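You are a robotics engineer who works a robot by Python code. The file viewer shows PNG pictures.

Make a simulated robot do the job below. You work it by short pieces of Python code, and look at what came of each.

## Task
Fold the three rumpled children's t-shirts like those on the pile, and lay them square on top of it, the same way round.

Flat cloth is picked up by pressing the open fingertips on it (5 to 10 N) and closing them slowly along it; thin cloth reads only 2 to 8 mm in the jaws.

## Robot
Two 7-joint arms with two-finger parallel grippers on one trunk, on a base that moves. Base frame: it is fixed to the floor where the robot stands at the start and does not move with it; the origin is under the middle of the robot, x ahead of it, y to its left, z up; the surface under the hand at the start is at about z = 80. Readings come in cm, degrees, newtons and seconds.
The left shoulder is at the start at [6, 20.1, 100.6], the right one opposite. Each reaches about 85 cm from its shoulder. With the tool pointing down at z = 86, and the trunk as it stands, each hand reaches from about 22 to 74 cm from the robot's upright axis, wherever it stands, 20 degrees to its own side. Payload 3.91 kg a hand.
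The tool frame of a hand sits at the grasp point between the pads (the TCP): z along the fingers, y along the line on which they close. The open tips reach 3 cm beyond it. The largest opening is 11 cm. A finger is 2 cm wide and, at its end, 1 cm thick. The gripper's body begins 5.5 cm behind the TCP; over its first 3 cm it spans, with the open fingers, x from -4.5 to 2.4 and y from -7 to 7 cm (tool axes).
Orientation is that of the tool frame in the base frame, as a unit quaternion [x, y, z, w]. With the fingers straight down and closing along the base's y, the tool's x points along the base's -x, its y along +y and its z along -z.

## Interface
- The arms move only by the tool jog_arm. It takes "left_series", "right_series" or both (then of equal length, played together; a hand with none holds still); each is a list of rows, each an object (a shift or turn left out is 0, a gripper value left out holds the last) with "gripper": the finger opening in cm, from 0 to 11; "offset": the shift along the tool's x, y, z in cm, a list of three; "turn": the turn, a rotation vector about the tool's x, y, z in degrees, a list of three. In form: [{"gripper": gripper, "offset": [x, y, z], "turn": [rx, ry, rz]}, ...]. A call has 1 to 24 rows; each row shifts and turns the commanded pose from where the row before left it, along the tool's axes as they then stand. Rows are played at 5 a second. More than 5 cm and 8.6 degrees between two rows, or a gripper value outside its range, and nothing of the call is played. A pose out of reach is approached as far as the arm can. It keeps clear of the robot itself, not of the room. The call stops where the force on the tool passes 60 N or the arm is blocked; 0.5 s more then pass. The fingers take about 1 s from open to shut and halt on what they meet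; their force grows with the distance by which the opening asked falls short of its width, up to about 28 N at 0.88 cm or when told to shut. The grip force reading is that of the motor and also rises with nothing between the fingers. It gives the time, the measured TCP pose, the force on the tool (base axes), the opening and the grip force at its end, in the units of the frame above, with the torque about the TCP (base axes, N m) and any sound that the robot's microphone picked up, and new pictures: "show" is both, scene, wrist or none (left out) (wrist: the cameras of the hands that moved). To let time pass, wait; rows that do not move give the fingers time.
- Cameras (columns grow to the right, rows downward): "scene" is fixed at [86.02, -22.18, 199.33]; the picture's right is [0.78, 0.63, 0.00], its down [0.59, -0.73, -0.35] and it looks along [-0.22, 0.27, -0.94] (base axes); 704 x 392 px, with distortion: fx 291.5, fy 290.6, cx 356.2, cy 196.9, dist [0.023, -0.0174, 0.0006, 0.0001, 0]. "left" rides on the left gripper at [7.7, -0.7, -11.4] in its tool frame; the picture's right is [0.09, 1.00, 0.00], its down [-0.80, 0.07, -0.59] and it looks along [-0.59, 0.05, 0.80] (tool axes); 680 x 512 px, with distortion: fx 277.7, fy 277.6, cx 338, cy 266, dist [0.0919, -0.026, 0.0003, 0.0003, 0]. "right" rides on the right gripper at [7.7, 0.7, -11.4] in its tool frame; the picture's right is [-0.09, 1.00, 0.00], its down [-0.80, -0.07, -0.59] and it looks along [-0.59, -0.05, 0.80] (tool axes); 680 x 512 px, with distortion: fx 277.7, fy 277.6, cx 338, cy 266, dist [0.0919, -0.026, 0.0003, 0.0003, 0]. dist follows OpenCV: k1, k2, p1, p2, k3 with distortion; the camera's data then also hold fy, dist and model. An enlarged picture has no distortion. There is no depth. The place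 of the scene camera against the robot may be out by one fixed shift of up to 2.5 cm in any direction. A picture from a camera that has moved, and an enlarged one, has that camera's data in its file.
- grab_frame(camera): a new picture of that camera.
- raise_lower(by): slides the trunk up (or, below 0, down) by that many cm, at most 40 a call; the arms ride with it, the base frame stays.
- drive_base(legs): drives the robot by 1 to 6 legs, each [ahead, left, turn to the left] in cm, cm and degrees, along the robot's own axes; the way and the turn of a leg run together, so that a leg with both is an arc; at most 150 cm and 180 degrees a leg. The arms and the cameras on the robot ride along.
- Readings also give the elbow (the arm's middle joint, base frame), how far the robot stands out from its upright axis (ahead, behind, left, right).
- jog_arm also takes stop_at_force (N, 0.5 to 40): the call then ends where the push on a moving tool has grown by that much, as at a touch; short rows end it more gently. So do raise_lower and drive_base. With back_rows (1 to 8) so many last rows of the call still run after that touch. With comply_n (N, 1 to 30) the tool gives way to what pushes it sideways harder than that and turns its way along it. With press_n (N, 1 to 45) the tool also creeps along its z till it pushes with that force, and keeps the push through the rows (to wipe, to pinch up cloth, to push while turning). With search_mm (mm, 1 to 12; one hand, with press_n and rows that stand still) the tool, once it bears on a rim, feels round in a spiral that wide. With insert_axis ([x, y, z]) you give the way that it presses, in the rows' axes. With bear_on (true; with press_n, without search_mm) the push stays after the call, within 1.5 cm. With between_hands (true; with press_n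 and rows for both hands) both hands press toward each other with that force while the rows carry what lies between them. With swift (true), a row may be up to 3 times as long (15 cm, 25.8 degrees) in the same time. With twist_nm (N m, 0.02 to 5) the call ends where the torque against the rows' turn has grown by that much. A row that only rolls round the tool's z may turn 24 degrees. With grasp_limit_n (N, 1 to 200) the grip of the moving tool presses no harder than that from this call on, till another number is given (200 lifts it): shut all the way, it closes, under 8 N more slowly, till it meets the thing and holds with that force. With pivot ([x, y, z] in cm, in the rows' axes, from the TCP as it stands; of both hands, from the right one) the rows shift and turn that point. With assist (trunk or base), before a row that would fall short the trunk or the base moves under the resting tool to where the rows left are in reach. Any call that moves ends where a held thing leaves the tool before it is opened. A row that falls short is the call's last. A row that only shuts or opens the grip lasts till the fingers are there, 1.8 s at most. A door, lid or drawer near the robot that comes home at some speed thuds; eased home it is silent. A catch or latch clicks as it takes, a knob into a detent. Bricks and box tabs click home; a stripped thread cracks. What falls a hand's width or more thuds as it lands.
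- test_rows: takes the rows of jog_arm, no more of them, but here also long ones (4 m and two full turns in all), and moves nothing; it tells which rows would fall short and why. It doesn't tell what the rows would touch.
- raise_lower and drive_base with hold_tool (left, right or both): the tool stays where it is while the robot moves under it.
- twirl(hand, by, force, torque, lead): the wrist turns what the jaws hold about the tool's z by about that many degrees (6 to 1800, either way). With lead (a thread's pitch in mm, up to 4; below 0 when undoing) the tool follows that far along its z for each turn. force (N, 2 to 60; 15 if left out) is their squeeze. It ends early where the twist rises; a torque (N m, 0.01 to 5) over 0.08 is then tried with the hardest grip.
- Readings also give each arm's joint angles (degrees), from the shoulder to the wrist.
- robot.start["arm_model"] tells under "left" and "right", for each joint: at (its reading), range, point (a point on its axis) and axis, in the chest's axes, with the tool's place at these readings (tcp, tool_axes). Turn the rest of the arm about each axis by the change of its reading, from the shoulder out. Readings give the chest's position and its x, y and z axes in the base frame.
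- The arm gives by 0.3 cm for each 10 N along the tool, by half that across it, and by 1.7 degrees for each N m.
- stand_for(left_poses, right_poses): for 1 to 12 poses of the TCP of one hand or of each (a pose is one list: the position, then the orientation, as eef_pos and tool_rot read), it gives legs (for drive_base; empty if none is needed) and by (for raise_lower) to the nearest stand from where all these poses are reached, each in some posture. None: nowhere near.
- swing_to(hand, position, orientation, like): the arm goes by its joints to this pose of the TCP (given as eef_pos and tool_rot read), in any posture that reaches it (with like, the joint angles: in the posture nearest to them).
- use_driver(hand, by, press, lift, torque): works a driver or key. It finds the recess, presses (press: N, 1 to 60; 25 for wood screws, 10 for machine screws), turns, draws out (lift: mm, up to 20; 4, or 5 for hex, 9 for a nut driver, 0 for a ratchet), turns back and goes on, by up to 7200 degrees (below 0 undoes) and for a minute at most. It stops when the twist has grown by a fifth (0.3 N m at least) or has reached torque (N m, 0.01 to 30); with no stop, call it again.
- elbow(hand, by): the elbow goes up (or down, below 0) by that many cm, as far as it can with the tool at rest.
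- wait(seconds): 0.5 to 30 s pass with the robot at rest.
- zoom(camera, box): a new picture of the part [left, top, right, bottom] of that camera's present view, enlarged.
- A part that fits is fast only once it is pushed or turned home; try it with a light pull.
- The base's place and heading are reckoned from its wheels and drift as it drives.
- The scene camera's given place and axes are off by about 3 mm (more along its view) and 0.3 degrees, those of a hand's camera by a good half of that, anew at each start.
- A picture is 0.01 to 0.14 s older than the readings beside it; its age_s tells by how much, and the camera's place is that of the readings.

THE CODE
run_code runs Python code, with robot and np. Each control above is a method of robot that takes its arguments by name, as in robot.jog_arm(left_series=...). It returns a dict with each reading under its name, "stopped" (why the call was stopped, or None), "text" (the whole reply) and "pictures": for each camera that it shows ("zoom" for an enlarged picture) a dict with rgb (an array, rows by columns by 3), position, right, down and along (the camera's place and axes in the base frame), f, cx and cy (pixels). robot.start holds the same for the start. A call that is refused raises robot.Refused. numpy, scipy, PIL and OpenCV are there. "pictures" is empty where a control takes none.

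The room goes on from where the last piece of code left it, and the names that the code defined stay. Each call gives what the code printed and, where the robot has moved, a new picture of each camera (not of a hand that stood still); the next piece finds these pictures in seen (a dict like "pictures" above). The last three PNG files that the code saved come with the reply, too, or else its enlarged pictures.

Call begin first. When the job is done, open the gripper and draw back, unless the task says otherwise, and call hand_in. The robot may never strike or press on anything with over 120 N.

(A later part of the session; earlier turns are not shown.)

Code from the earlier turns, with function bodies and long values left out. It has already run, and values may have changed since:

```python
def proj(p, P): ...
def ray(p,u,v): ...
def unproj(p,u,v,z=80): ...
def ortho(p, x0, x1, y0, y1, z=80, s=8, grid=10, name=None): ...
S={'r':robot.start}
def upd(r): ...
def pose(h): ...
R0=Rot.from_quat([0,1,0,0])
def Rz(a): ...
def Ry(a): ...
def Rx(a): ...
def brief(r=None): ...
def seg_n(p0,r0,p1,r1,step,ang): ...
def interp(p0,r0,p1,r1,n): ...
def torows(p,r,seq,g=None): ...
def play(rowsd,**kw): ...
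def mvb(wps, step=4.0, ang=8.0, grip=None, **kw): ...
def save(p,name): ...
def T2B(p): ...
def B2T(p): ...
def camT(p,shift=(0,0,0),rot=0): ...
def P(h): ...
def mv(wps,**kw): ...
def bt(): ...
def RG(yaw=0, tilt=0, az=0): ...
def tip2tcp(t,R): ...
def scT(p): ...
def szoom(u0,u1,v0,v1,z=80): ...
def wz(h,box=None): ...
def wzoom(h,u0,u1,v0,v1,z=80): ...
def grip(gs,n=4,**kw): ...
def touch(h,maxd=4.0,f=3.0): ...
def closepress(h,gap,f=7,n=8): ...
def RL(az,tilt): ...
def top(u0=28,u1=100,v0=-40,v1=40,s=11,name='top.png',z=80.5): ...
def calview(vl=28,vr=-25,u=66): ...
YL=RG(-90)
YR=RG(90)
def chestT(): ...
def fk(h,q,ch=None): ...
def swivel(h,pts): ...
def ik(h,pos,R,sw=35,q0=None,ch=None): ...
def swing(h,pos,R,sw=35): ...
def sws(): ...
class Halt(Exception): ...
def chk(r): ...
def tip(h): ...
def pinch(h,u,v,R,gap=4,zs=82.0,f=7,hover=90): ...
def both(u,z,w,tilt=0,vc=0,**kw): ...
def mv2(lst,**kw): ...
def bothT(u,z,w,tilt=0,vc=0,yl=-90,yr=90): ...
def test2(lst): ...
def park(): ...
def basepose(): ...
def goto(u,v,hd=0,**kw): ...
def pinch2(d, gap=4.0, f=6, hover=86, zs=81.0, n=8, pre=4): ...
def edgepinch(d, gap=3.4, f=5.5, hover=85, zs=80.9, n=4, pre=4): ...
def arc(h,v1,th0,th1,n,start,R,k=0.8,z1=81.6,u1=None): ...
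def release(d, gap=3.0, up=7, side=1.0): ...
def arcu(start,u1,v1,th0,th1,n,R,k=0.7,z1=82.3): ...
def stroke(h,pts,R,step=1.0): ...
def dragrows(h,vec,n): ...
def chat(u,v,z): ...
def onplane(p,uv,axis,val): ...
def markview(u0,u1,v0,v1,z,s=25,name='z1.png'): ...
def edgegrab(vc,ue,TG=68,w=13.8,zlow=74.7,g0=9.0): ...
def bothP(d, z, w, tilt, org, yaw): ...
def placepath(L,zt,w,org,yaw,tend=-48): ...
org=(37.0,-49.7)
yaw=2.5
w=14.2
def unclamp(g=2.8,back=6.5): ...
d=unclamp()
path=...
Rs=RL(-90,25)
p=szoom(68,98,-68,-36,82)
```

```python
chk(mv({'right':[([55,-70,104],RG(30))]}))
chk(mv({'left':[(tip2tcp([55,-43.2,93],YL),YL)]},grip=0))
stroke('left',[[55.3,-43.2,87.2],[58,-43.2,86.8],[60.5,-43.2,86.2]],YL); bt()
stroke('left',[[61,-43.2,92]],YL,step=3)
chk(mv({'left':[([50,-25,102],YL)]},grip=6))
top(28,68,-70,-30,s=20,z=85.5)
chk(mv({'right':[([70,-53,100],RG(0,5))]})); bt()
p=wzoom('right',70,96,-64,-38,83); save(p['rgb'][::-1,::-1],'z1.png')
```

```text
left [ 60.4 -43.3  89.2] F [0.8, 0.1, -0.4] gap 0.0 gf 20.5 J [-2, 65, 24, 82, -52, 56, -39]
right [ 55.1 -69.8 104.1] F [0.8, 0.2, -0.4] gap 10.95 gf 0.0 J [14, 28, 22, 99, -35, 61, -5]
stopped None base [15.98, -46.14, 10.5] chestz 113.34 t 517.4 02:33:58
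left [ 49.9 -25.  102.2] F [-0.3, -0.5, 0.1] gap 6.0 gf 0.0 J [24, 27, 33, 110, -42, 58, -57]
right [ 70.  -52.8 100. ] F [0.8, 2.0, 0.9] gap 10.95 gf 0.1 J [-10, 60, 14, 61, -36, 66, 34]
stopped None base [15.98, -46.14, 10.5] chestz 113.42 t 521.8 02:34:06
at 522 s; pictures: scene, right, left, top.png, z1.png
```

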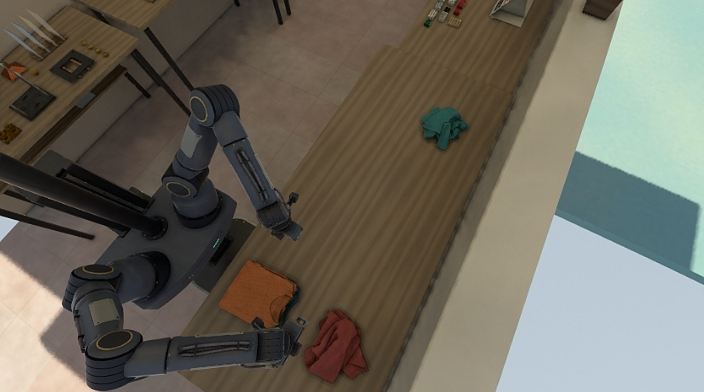

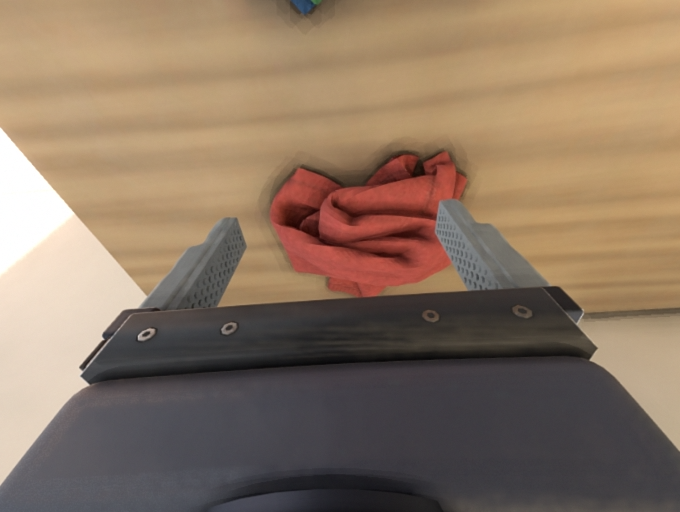

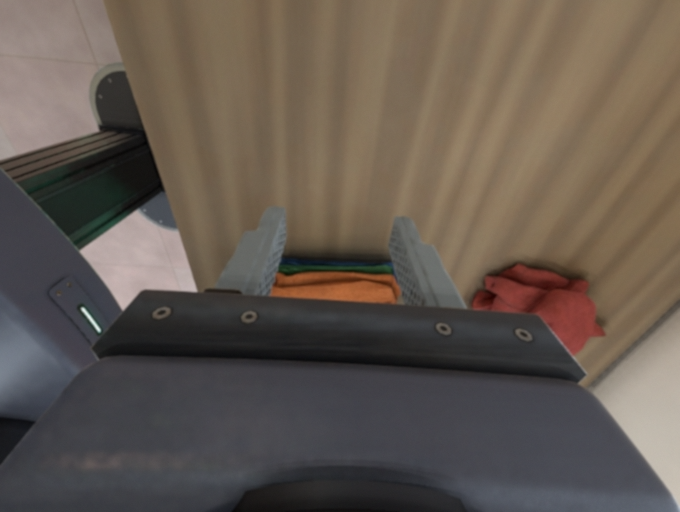

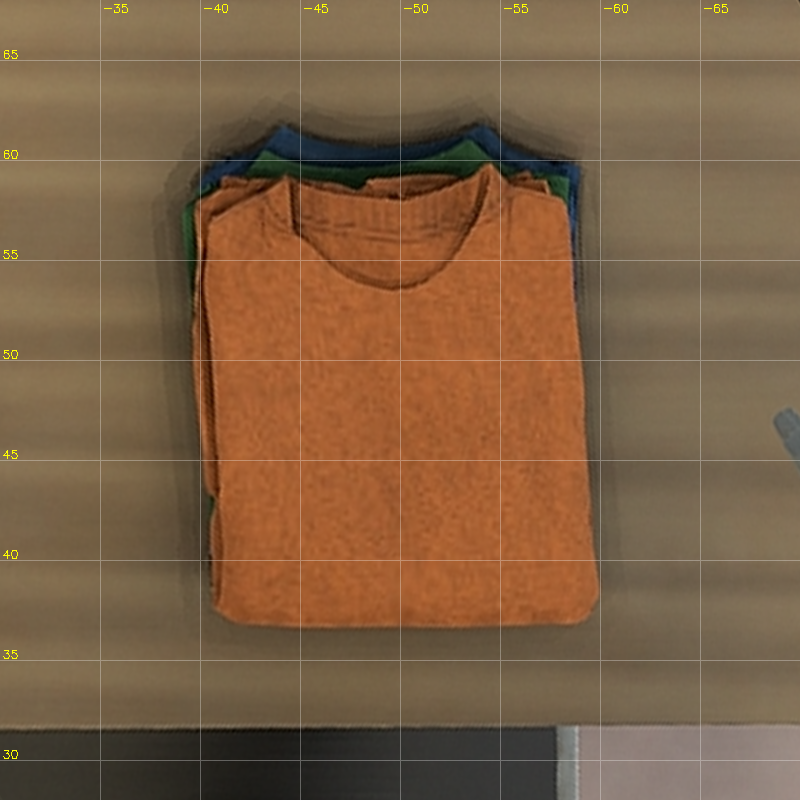

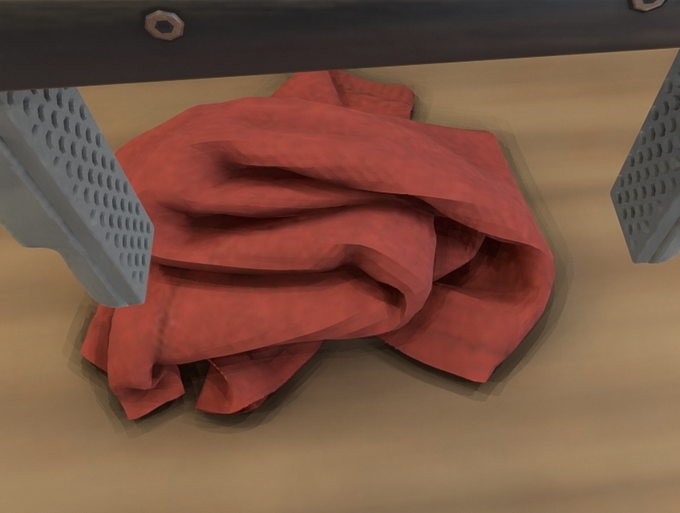

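```python
ps=szoom(68,98,-68,-36,82)
chk(mv({'right':[([55,-70,106],RG(30))]}))
Rp=RG(0,22)
swing('left',tip2tcp([75,-41,93],Rp),Rp,35)
chk(mv({'left':[(tip2tcp([75.3,-42.6,88],Rp),Rp)]},grip=4.5))
save(wz('left',[190,60,490,300])['rgb'][::-1,::-1],'z1.png')
chk(mv({'left':[(tip2tcp([75.3,-42.6,82.0],Rp),Rp)]},step=1.0)); bt()
play({'left':[{'gripper':float(g)} for g in (3,1.5,0,0)]}); bt()
chk(mv({'left':[(tip2tcp([76,-42,95],Rp),Rp)]},step=2.5)); bt()
save(szoom(65,98,-66,-30,86),'z2.png')
```

```text
left [ 73.9 -42.7  84.7] F [-1.2, 0.1, 0.5] gap 4.51 gf 0.1 J [-6, 75, 14, 64, -65, 38, 54]
right [ 55.  -69.8 106.1] F [-1.5, -0.5, -0.1] gap 10.95 gf 0.0 J [14, 27, 23, 98, -34, 64, -6]
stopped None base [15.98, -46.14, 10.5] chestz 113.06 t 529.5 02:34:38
left [ 73.9 -42.8  84.7] F [0.9, -0.2, 0.4] gap 0.54 gf 3.2 J [-6, 76, 14, 63, -64, 38, 53]
right [ 55.  -69.8 106.1] F [-0.8, -0.3, 0.2] gap 10.95 gf 0.1 J [14, 27, 23, 98, -34, 64, -6]
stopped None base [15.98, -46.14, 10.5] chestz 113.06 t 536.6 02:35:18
left [ 74.9 -42.1  97.7] F [-0.4, -1.4, -1.1] gap 0.56 gf 3.1 J [-7, 63, 19, 63, -56, 51, 44]
right [ 55.  -69.8 106.1] F [0.5, -0.1, 0.0] gap 10.95 gf 0.0 J [14, 27, 23, 98, -34, 64, -6]
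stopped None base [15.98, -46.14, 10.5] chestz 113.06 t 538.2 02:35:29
at 538 s; pictures: scene, right, left, z1.png, z2.png
```

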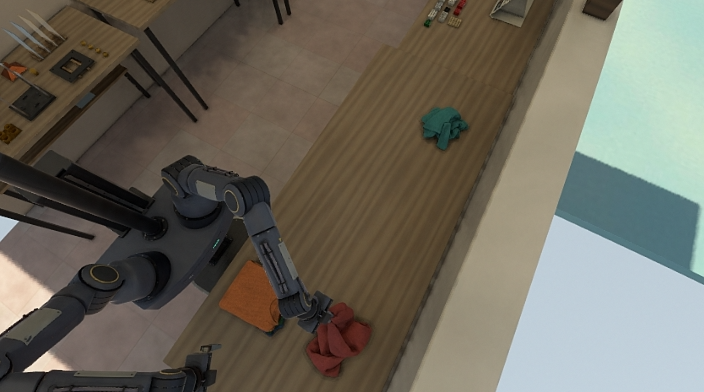

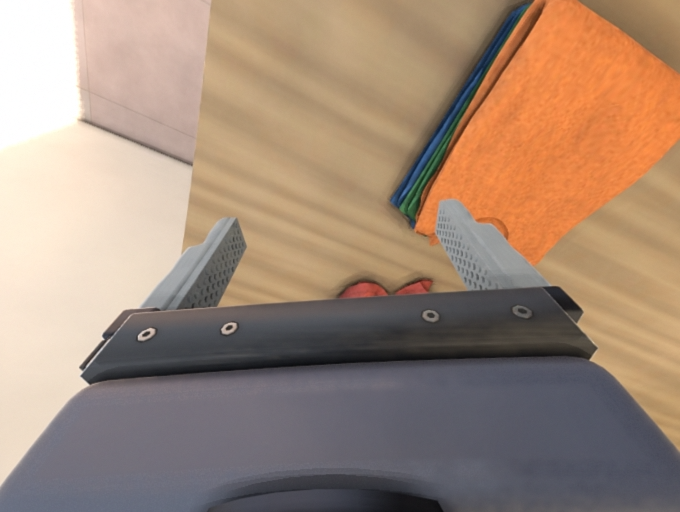

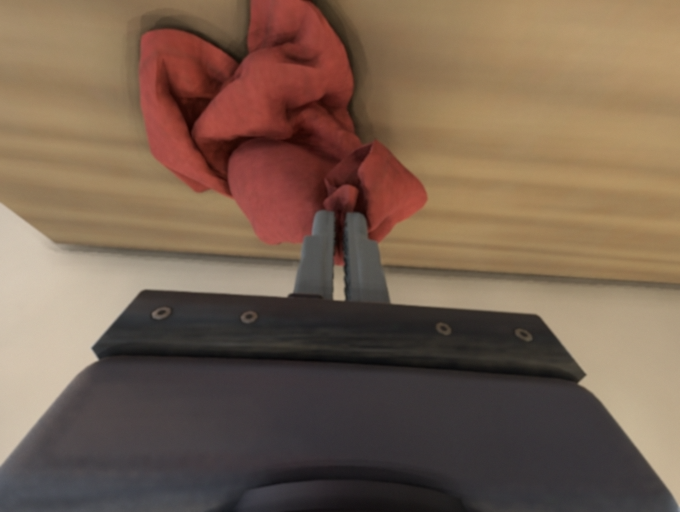

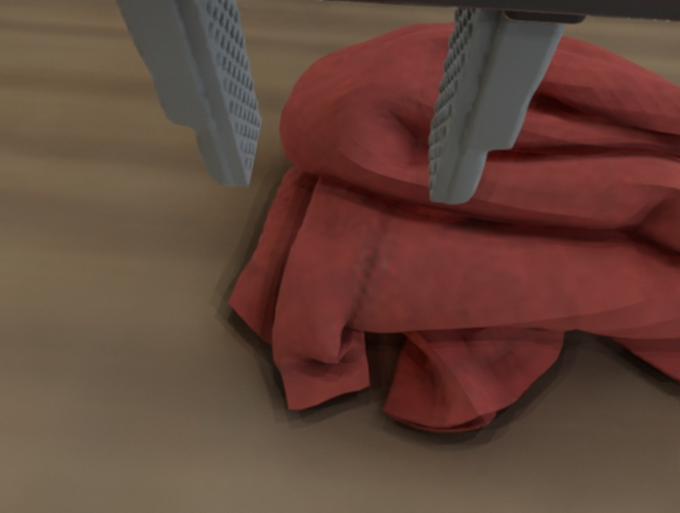

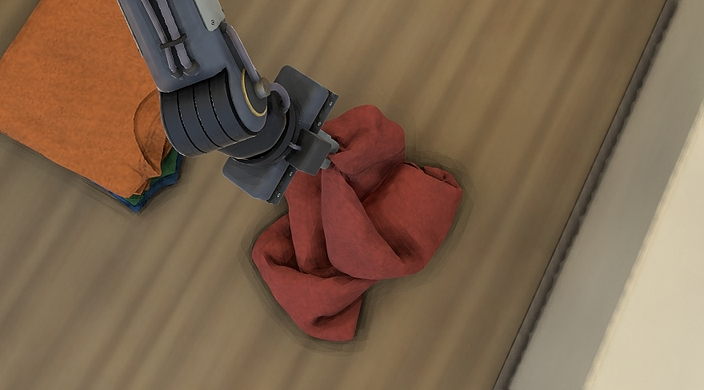

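```python
chk(mv({'left':[([76,-34,115],RG(0,40)),([72,-26,135],RG(0,55)),([66,-28,147],RG(0,65))]},step=3.5)); bt()
save(szoom(55,85,-45,-10,115),'z1.png')
```

```text
left [ 65.7 -28.  147. ] F [-0.2, 0.1, -0.3] gap 0.56 gf 3.3 J [-1, 11, 31, 68, -53, 52, 28]
right [ 55.  -69.7 106.1] F [-0.4, -0.4, -0.2] gap 10.95 gf 0.0 J [14, 27, 23, 98, -34, 64, -6]
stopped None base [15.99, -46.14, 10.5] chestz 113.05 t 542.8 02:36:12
at 543 s; pictures: scene, left, z1.png
```

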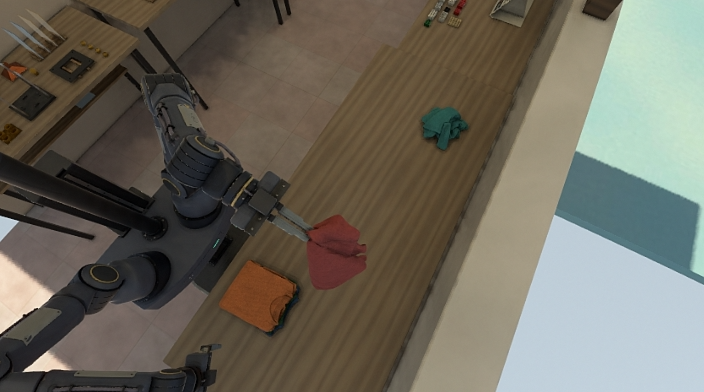

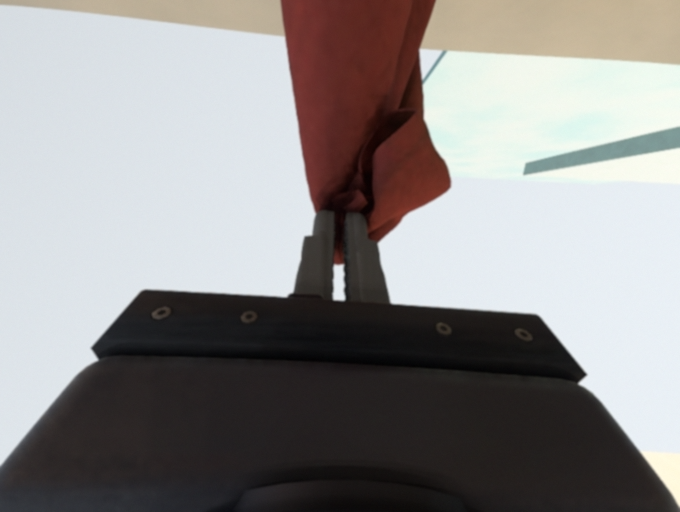

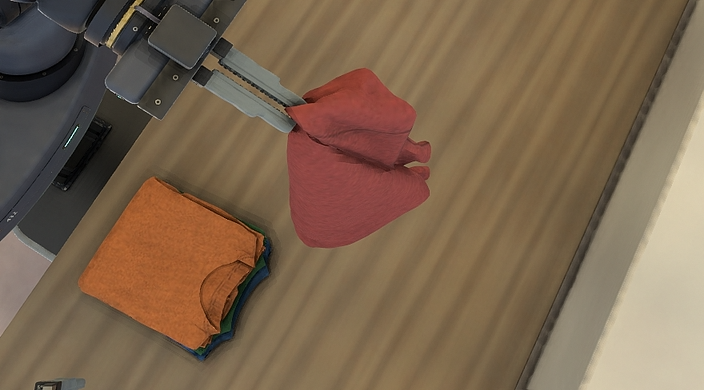

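```python
goto(8,-20); 
chk(mv({'left':[([64,-6,144],RG(0,65))]},step=3.5))
goto(12,0); bt()
swing('right',[50,-25,132],RL(60,62),50); bt()
p1=wz('right',[200,0,540,300]); save(p1['rgb'][::-1,::-1],'z1.png')
ps=szoom(58,80,0,38,118); save(ps,'z2.png')
```

```text
base [  7.62 -19.42   0.8 ]
base [12.5   0.23  0.6 ]
left [ 68.6  12.9 143.8] F [-0.4, 0.3, -0.8] gap 0.56 gf 3.1 J [-8, 12, 31, 76, -63, 52, 44]
right [ 59.2 -22.5 106. ] F [-0.3, -0.7, 0.3] gap 10.95 gf 0.0 J [14, 27, 23, 98, -34, 64, -6]
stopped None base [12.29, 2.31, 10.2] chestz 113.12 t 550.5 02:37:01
left [ 68.6  12.8 143.9] F [0.0, 0.3, -0.3] gap 0.56 gf 2.6 J [-8, 12, 31, 77, -63, 52, 44]
right [ 50. -25. 132.] F [0.8, 0.3, -0.1] gap 10.95 gf 0.1 J [-37, -20, -43, 101, 26, 69, -76]
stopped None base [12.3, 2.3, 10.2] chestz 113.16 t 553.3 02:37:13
at 554 s; pictures: scene, right, left, z1.png, z2.png
```

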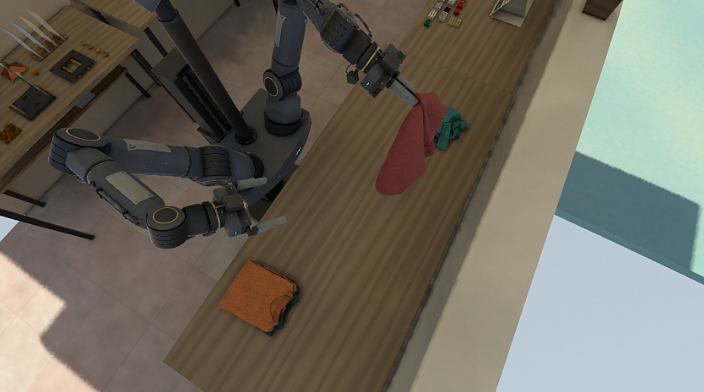

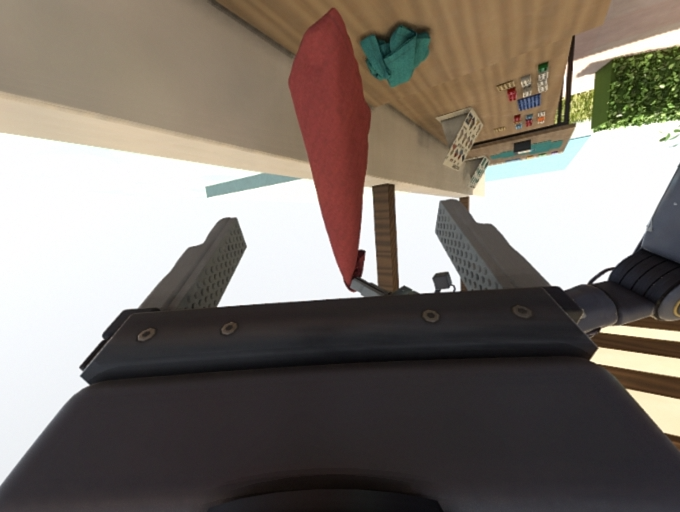

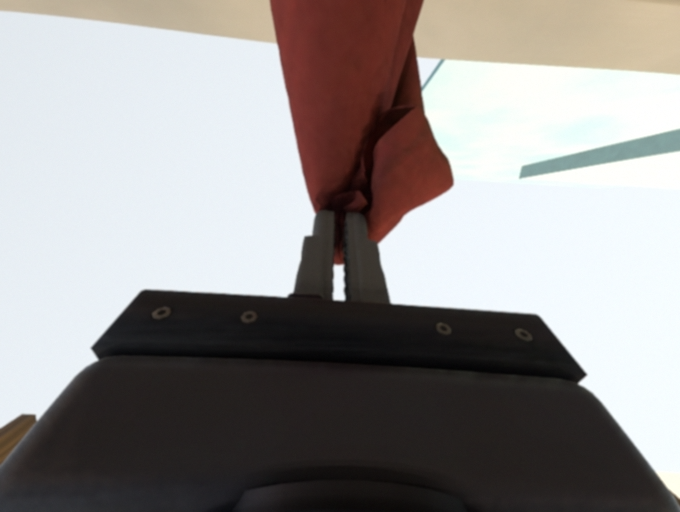

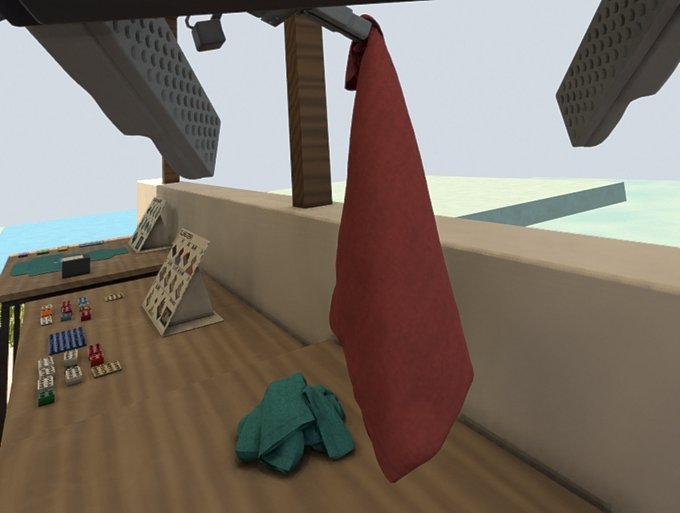

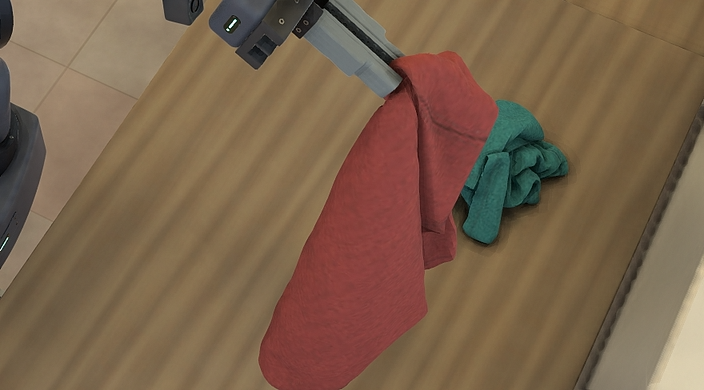

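```python
chk(mv({'right':[([42,-36,125],RL(40,35)),([40,-42,112],RG(20))]}))
R1=RG(0,50); R2=RG(0,20)
chk(mv({'left':[(tip2tcp([60,24,132],R1),R1),(tip2tcp([60,23,122],R1),R1)]},step=3))
chk(mv({'left':[(tip2tcp([60,10,104],RG(0,30)),RG(0,30)),(tip2tcp([60,-8,88],RG(0,10)),RG(0,10)),(tip2tcp([60,-15,83],R0),R0)]},step=3)); bt()
grip({'left':5},2)
chk(mv({'left':[([60,-15,98],R0),([44,32,104],RG(-45))]}))
top(35,85,-28,35,s=15);
```

```text
left [ 60.1 -15.   86.1] F [-1.1, 1.6, 0.2] gap 0.58 gf 3.3 J [-21, 82, 30, 65, -56, 62, 68]
right [ 40.  -41.9 112. ] F [0.0, 0.5, -0.2] gap 10.95 gf 0.0 J [-1, -10, -30, 113, -24, 68, -40]
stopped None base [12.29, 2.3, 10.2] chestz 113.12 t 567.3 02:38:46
at 573 s; pictures: scene, right, left, top.png
```

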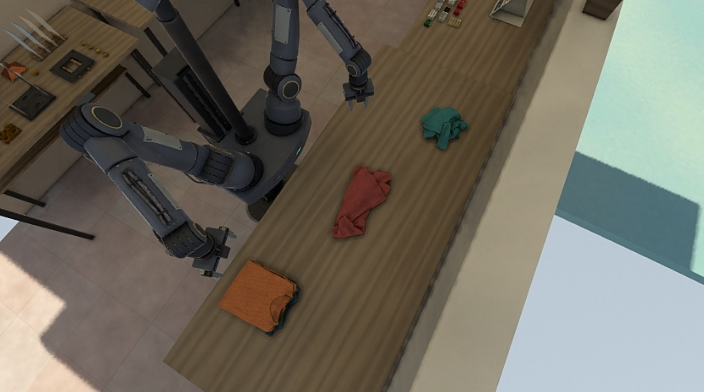

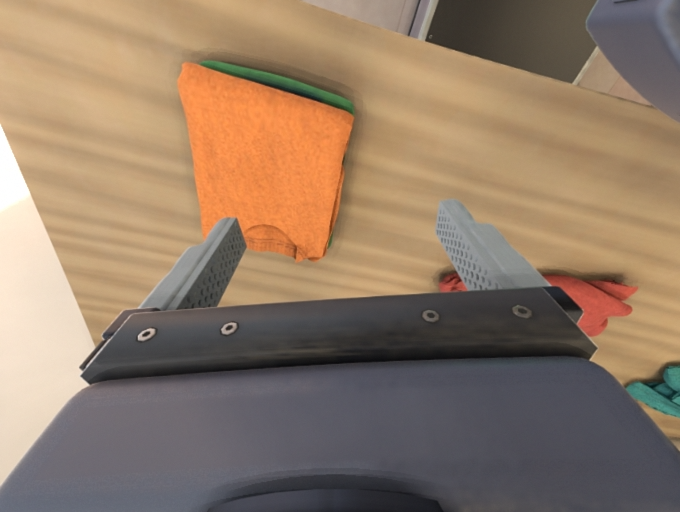

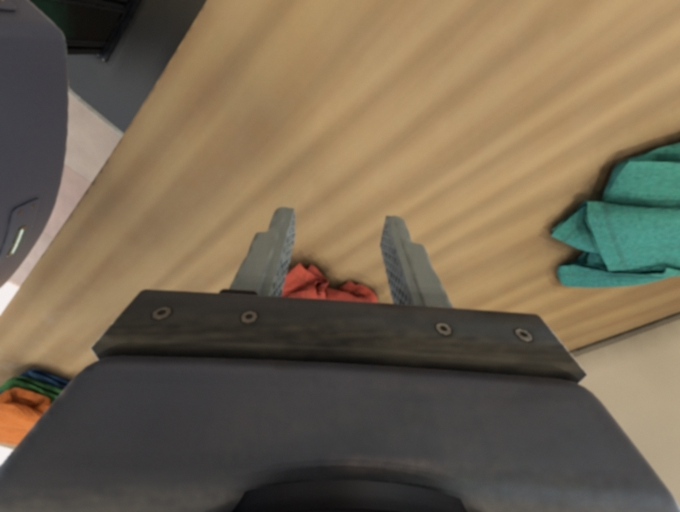

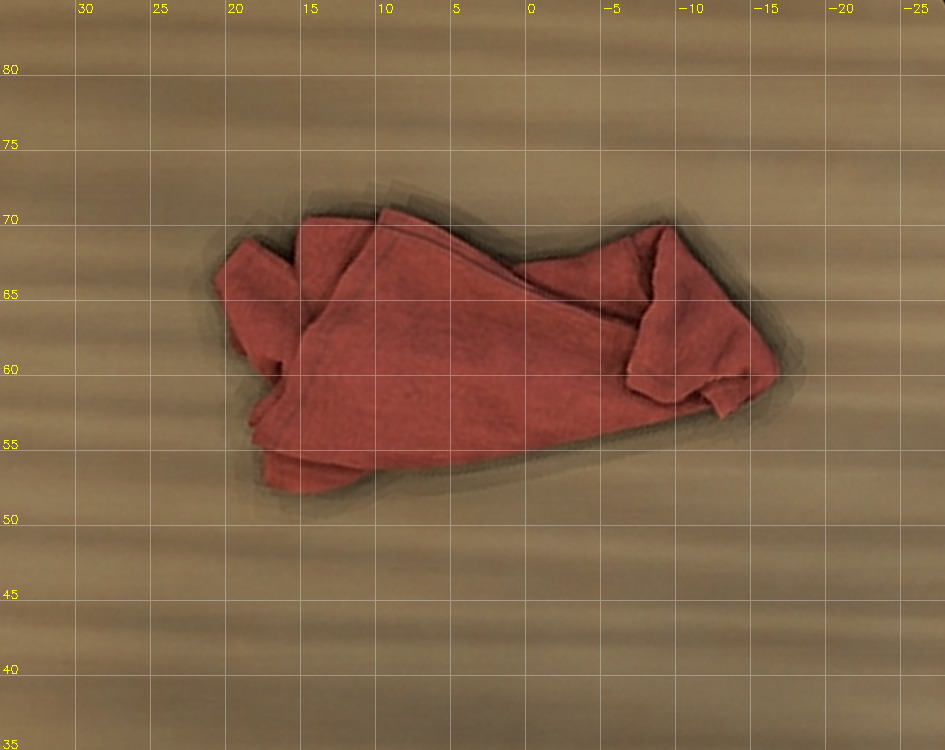

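```python
swing('right',[60,-8,98],RG(0,-8),35)
p=wzoom('right',55,73,-19,3,82); ortho(p,53,75,-20,6,z=82,s=34,grid=2,name='z1.png')
chk(mv({'right':[([61,11,100],RG(0,-8))]}))
p=wzoom('right',50,73,0,23,82); ortho(p,49,75,-3,25,z=82,s=32,grid=2,name='z2.png');
```

```text
at 578 s; pictures: scene, right, z1.png, z2.png
```

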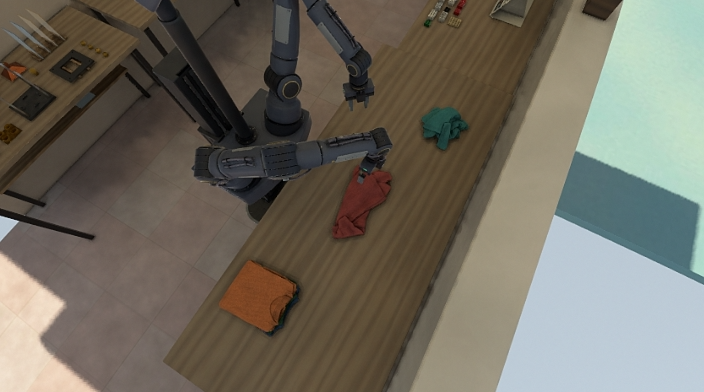

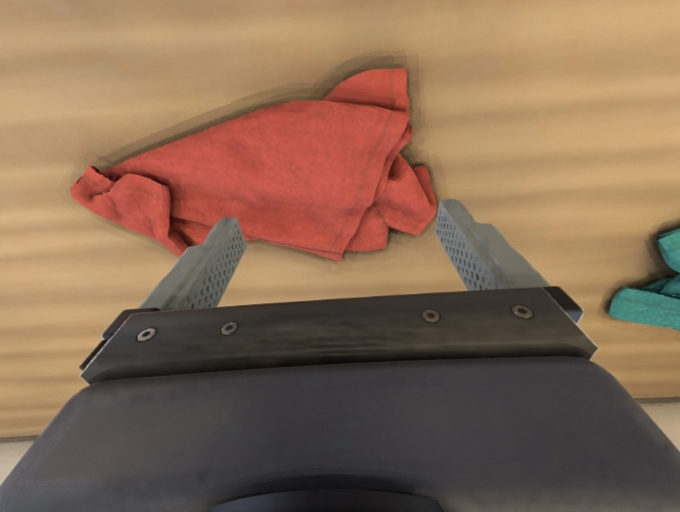

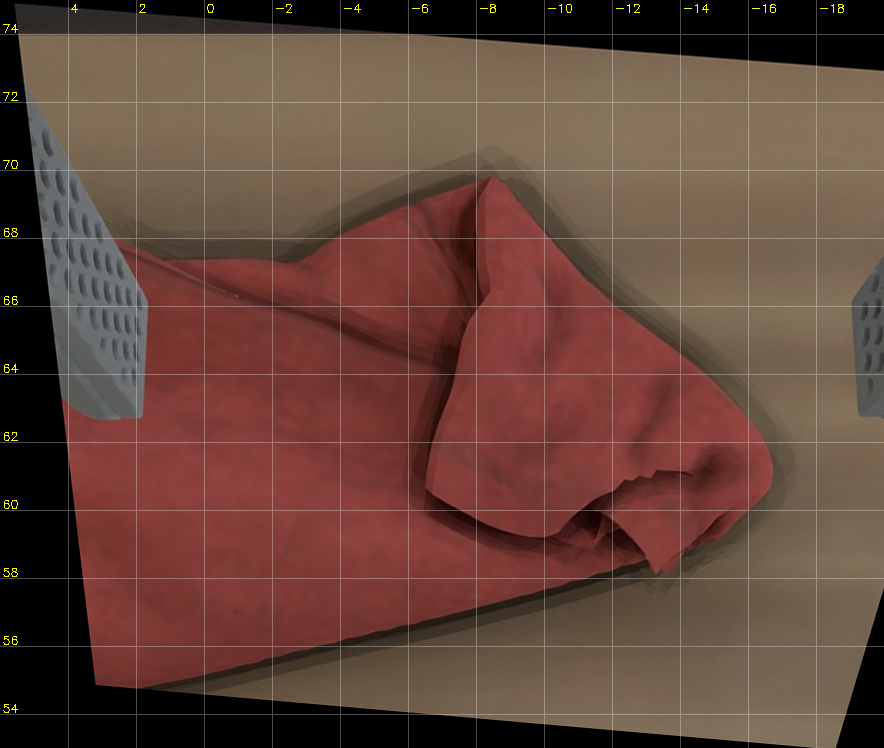

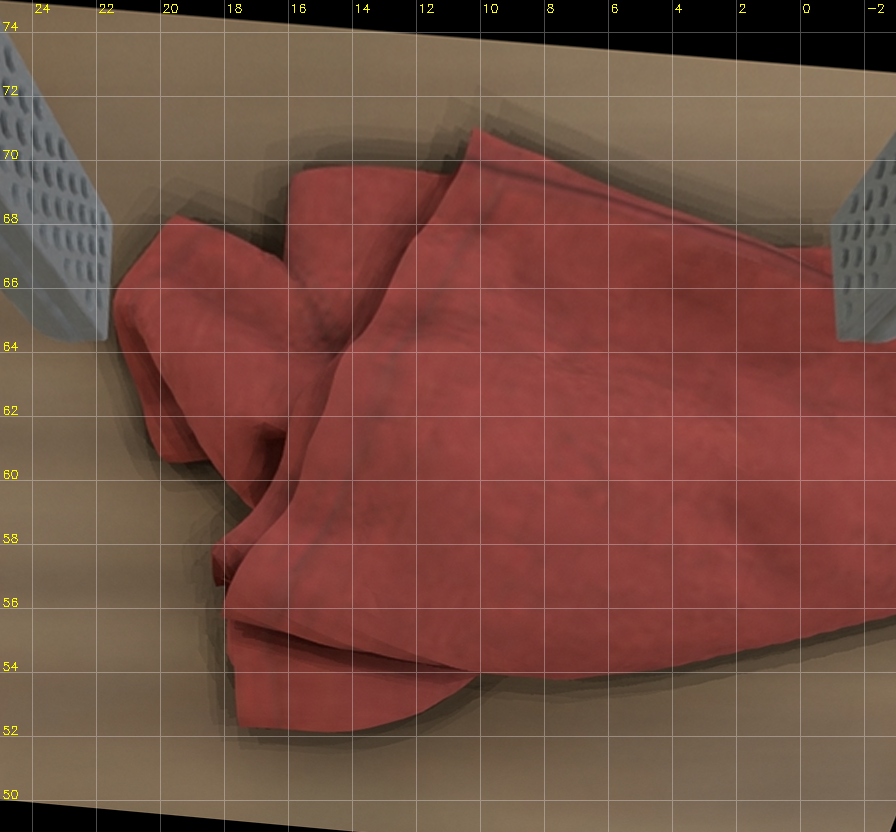

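```python
chk(mv({'right':[([62,-10,98],RG(60))]},grip=4))
Rr=RG(108); Rl=RG(-120)
swing('right',tip2tcp([68,-6,90],Rr),Rr,35); swing('left',tip2tcp([66,19,90],Rl),Rl,35)
pinch2({'left':(66.0,19.0,Rl),'right':(68.2,-5.4,Rr)},gap=4.0,zs=81.4,n=4)
chk(mv2([bothT(65,92,26,0,6),bothT(62,112,28,15,4),bothT(58,138,29,45,2)],step=4)); upd(robot.wait(seconds=0.6)); bt()
save(szoom(48,68,-30,45,112),'z1.png')
```

```text
left tip [66.08 19.13 80.3 ] gap 0.65 gf 3.8 F [-0.6, 0.0, 6.2]
right tip [68.1  -5.24 80.34] gap 0.24 gf 5.9 F [0.1, 1.6, 6.6]
  off target left 0.71 0.4
left [ 55.4  16.6 139.6] F [-0.1, -0.5, -0.1] gap 0.65 gf 3.5 J [-9, -5, 26, 88, -38, 68, -58]
right [ 55.6 -12.5 140.4] F [0.5, 0.8, -0.4] gap 0.23 gf 5.8 J [-20, 0, 23, 85, -44, 74, -50]
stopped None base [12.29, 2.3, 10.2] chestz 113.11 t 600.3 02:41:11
at 601 s; pictures: scene, right, left, z1.png
```

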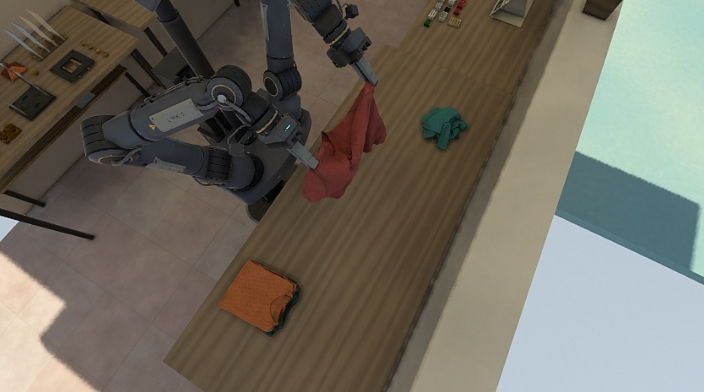

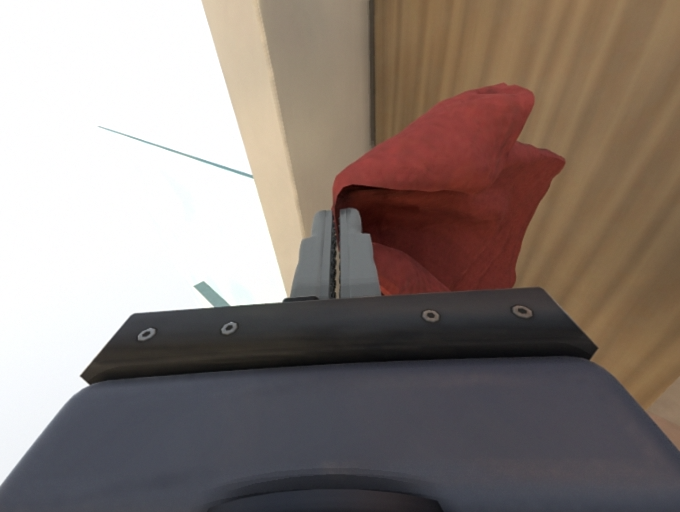

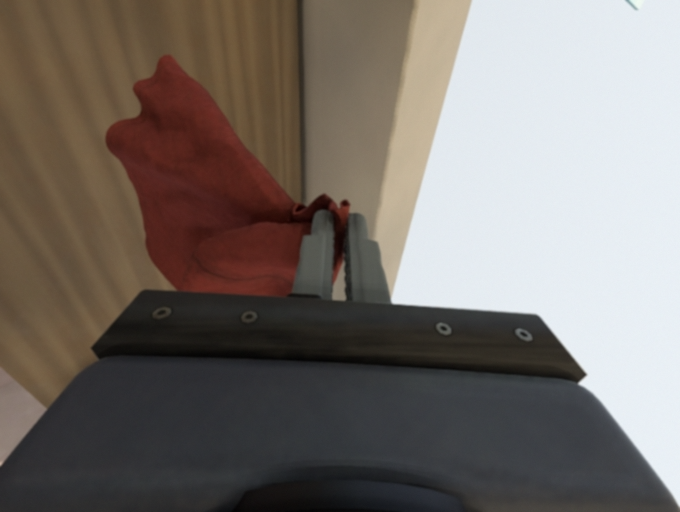

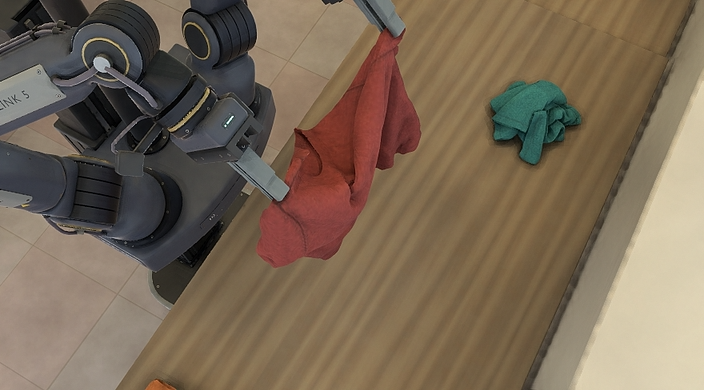

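```python
def bothR(c,z,w,rot,tilt=0,az=0):
    Q=Rz(rot); out={}
    for h,sg,y in (('left',1,-90),('right',-1,90)):
        tl=tilt[h] if isinstance(tilt,dict) else tilt
        R=RG(y+rot,tl,az); t=np.array([c[0],c[1],0])+Q.apply([0,sg*w/2,z]); out[h]=(tip2tcp(t,R),R)
    return out
r=mv2([bothT(58,138,40,45,2)],step=0.5,stop_at_force=1.5); w=np.linalg.norm(tip('left')-tip('right')); print(w)
w-=1.0
path=[bothR((60,0),132,w,30,{'left':30,'right':40}),bothR((60,-4),128,w,60,{'left':15,'right':40}),bothR((61,-6),122,w,88,{'left':5,'right':35}),
      bothR((61,6),104,w,90,{'left':0,'right':30}),bothR((61,18),88,w,90,{'left':0,'right':35}),bothR((61,22),82,w,90,{'left':0,'right':38})]
print(test2(path))
```

```text
39.886566937949894
every row is in reach
at 606 s; pictures: scene, right, left
```

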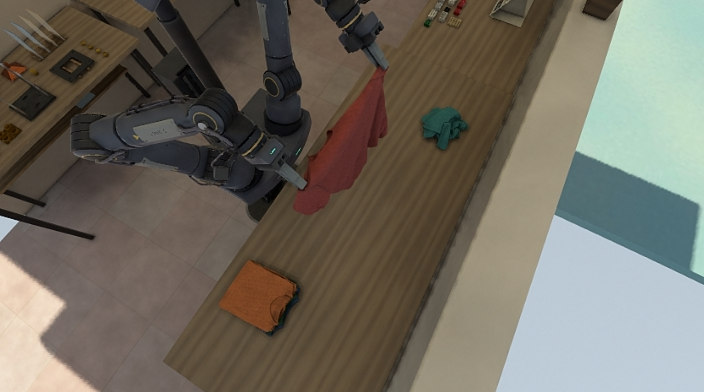

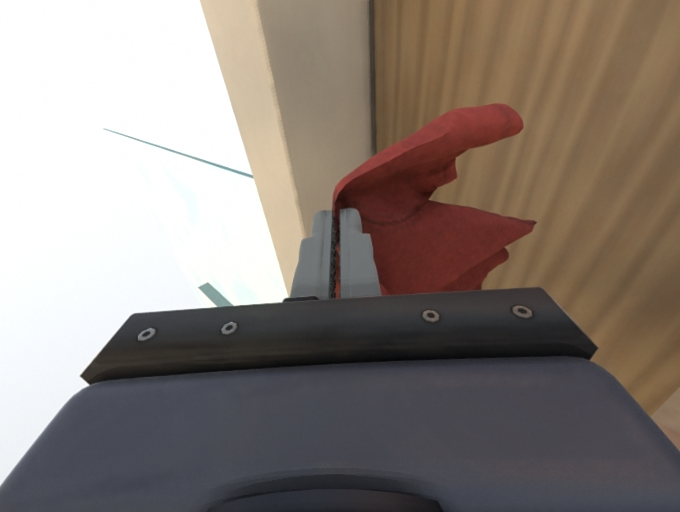

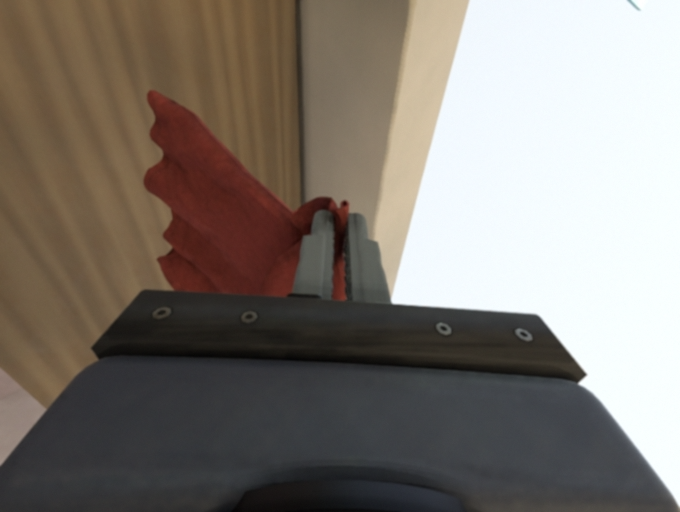

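```python
chk(mv2(path[:3],step=3,ang=6)); bt()
chk(mv2(path[3:],step=3)); bt(); print(sws())
grip({'left':4,'right':4},2)
chk(mv({'left':[(P('left')[0]+[0,2,12],None),([42,38,104],RG(-30))],'right':[(P('right')[0]+[-3,0,14],None),([62,-10,104],RG(130,15))]}))
chk(mv({'right':[([44,-32,104],YR)]}))
top(30,95,-30,35,s=14);
```

```text
left [ 41.1  -5.4 125.4] F [0.4, 0.3, -0.4] gap 0.44 gf 28.1 J [-28, 24, 43, 89, -27, 92, 71]
right [ 78.5  -6.6 124.3] F [-0.2, -0.4, 0.2] gap 0.23 gf 5.8 J [-15, 42, 19, 56, -50, 65, -142]
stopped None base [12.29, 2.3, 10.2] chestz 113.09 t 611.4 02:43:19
left [41.8 21.8 84.8] F [0.7, 0.9, 0.3] gap 0.44 gf 27.7 J [9, 44, -1, 135, -98, 19, 87]
right [78.7 21.9 84.3] F [-0.8, -0.6, -0.1] gap 0.23 gf 6.4 J [-35, 109, 10, 10, -61, 50, -119]
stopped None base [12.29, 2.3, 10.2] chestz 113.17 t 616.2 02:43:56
{'left': 20, 'right': 27}
at 623 s; pictures: scene, right, left, top.png
```

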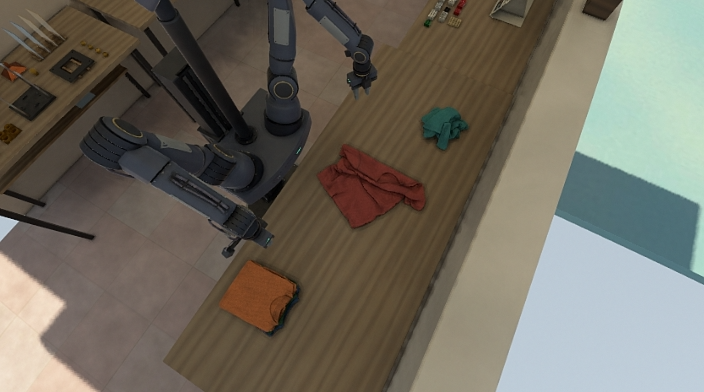

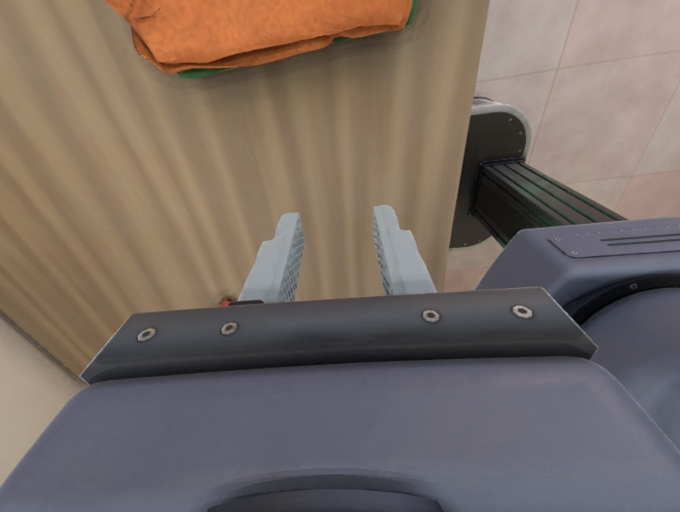

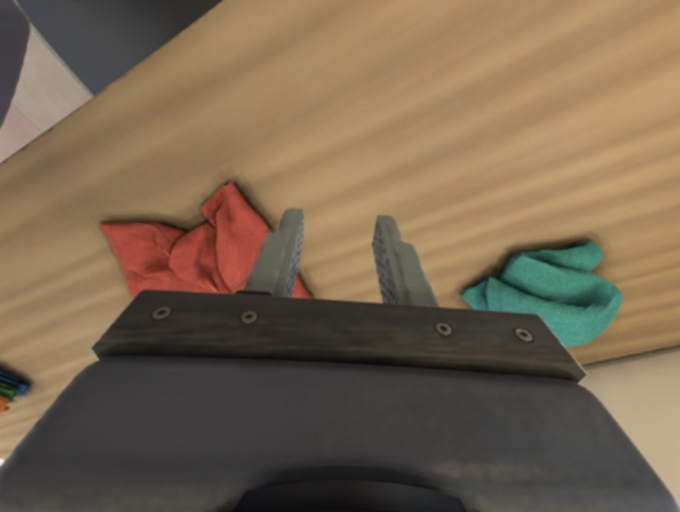

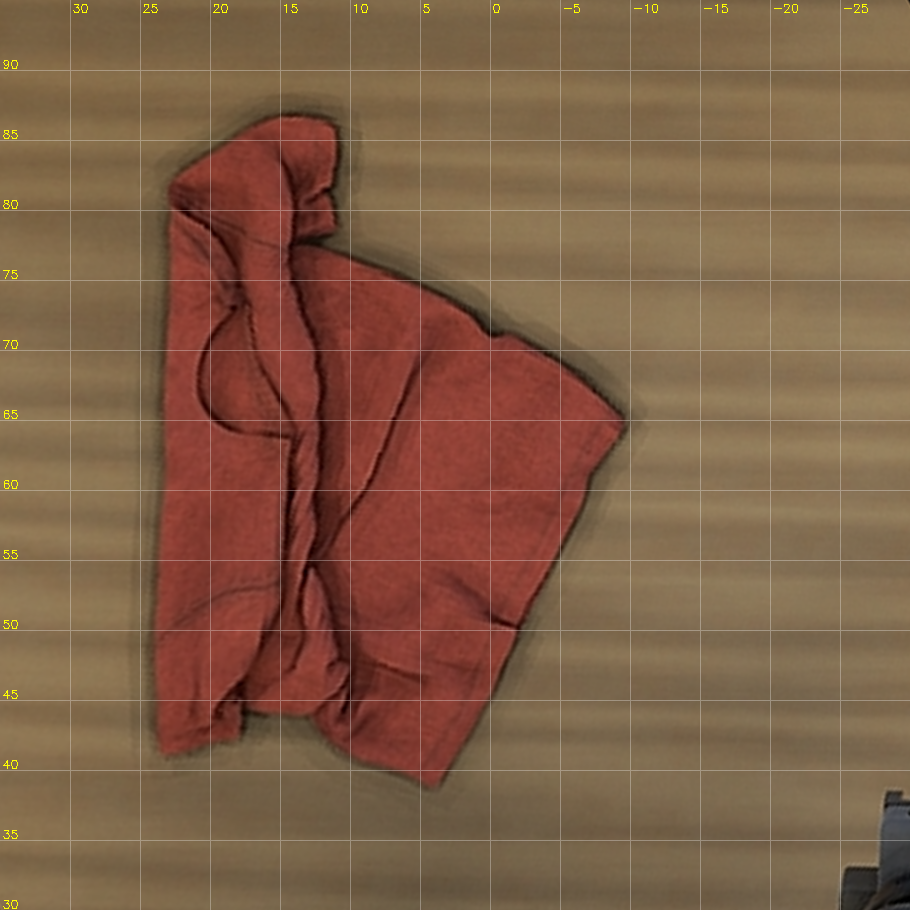

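```python
goto(14,24)
swing('right',[53,16,94],RG(0),40); 
p=wzoom('right',44,62,8,26,81.2); ortho(p,43,63,7,27,z=81.2,s=40,grid=2,name='z1.png')
swing('left',[77,20,95],RG(0,5),40); 
p=wzoom('left',72,88,10,26,81.2); ortho(p,70,90,8,28,z=81.2,s=40,grid=2,name='z2.png'); bt()
```

```text
base [13.98 23.91  0.6 ]
left [77.1 20.  95.2] F [-0.1, 0.2, 1.0] gap 4.01 gf 0.0 J [-17, 77, 21, 42, -43, 72, 38]
right [53. 16. 94.] F [-0.6, -0.1, 0.0] gap 3.95 gf 0.2 J [3, 44, 27, 115, -56, 48, 67]
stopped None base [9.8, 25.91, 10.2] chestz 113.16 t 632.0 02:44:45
at 632 s; pictures: scene, right, left, z1.png, z2.png
```

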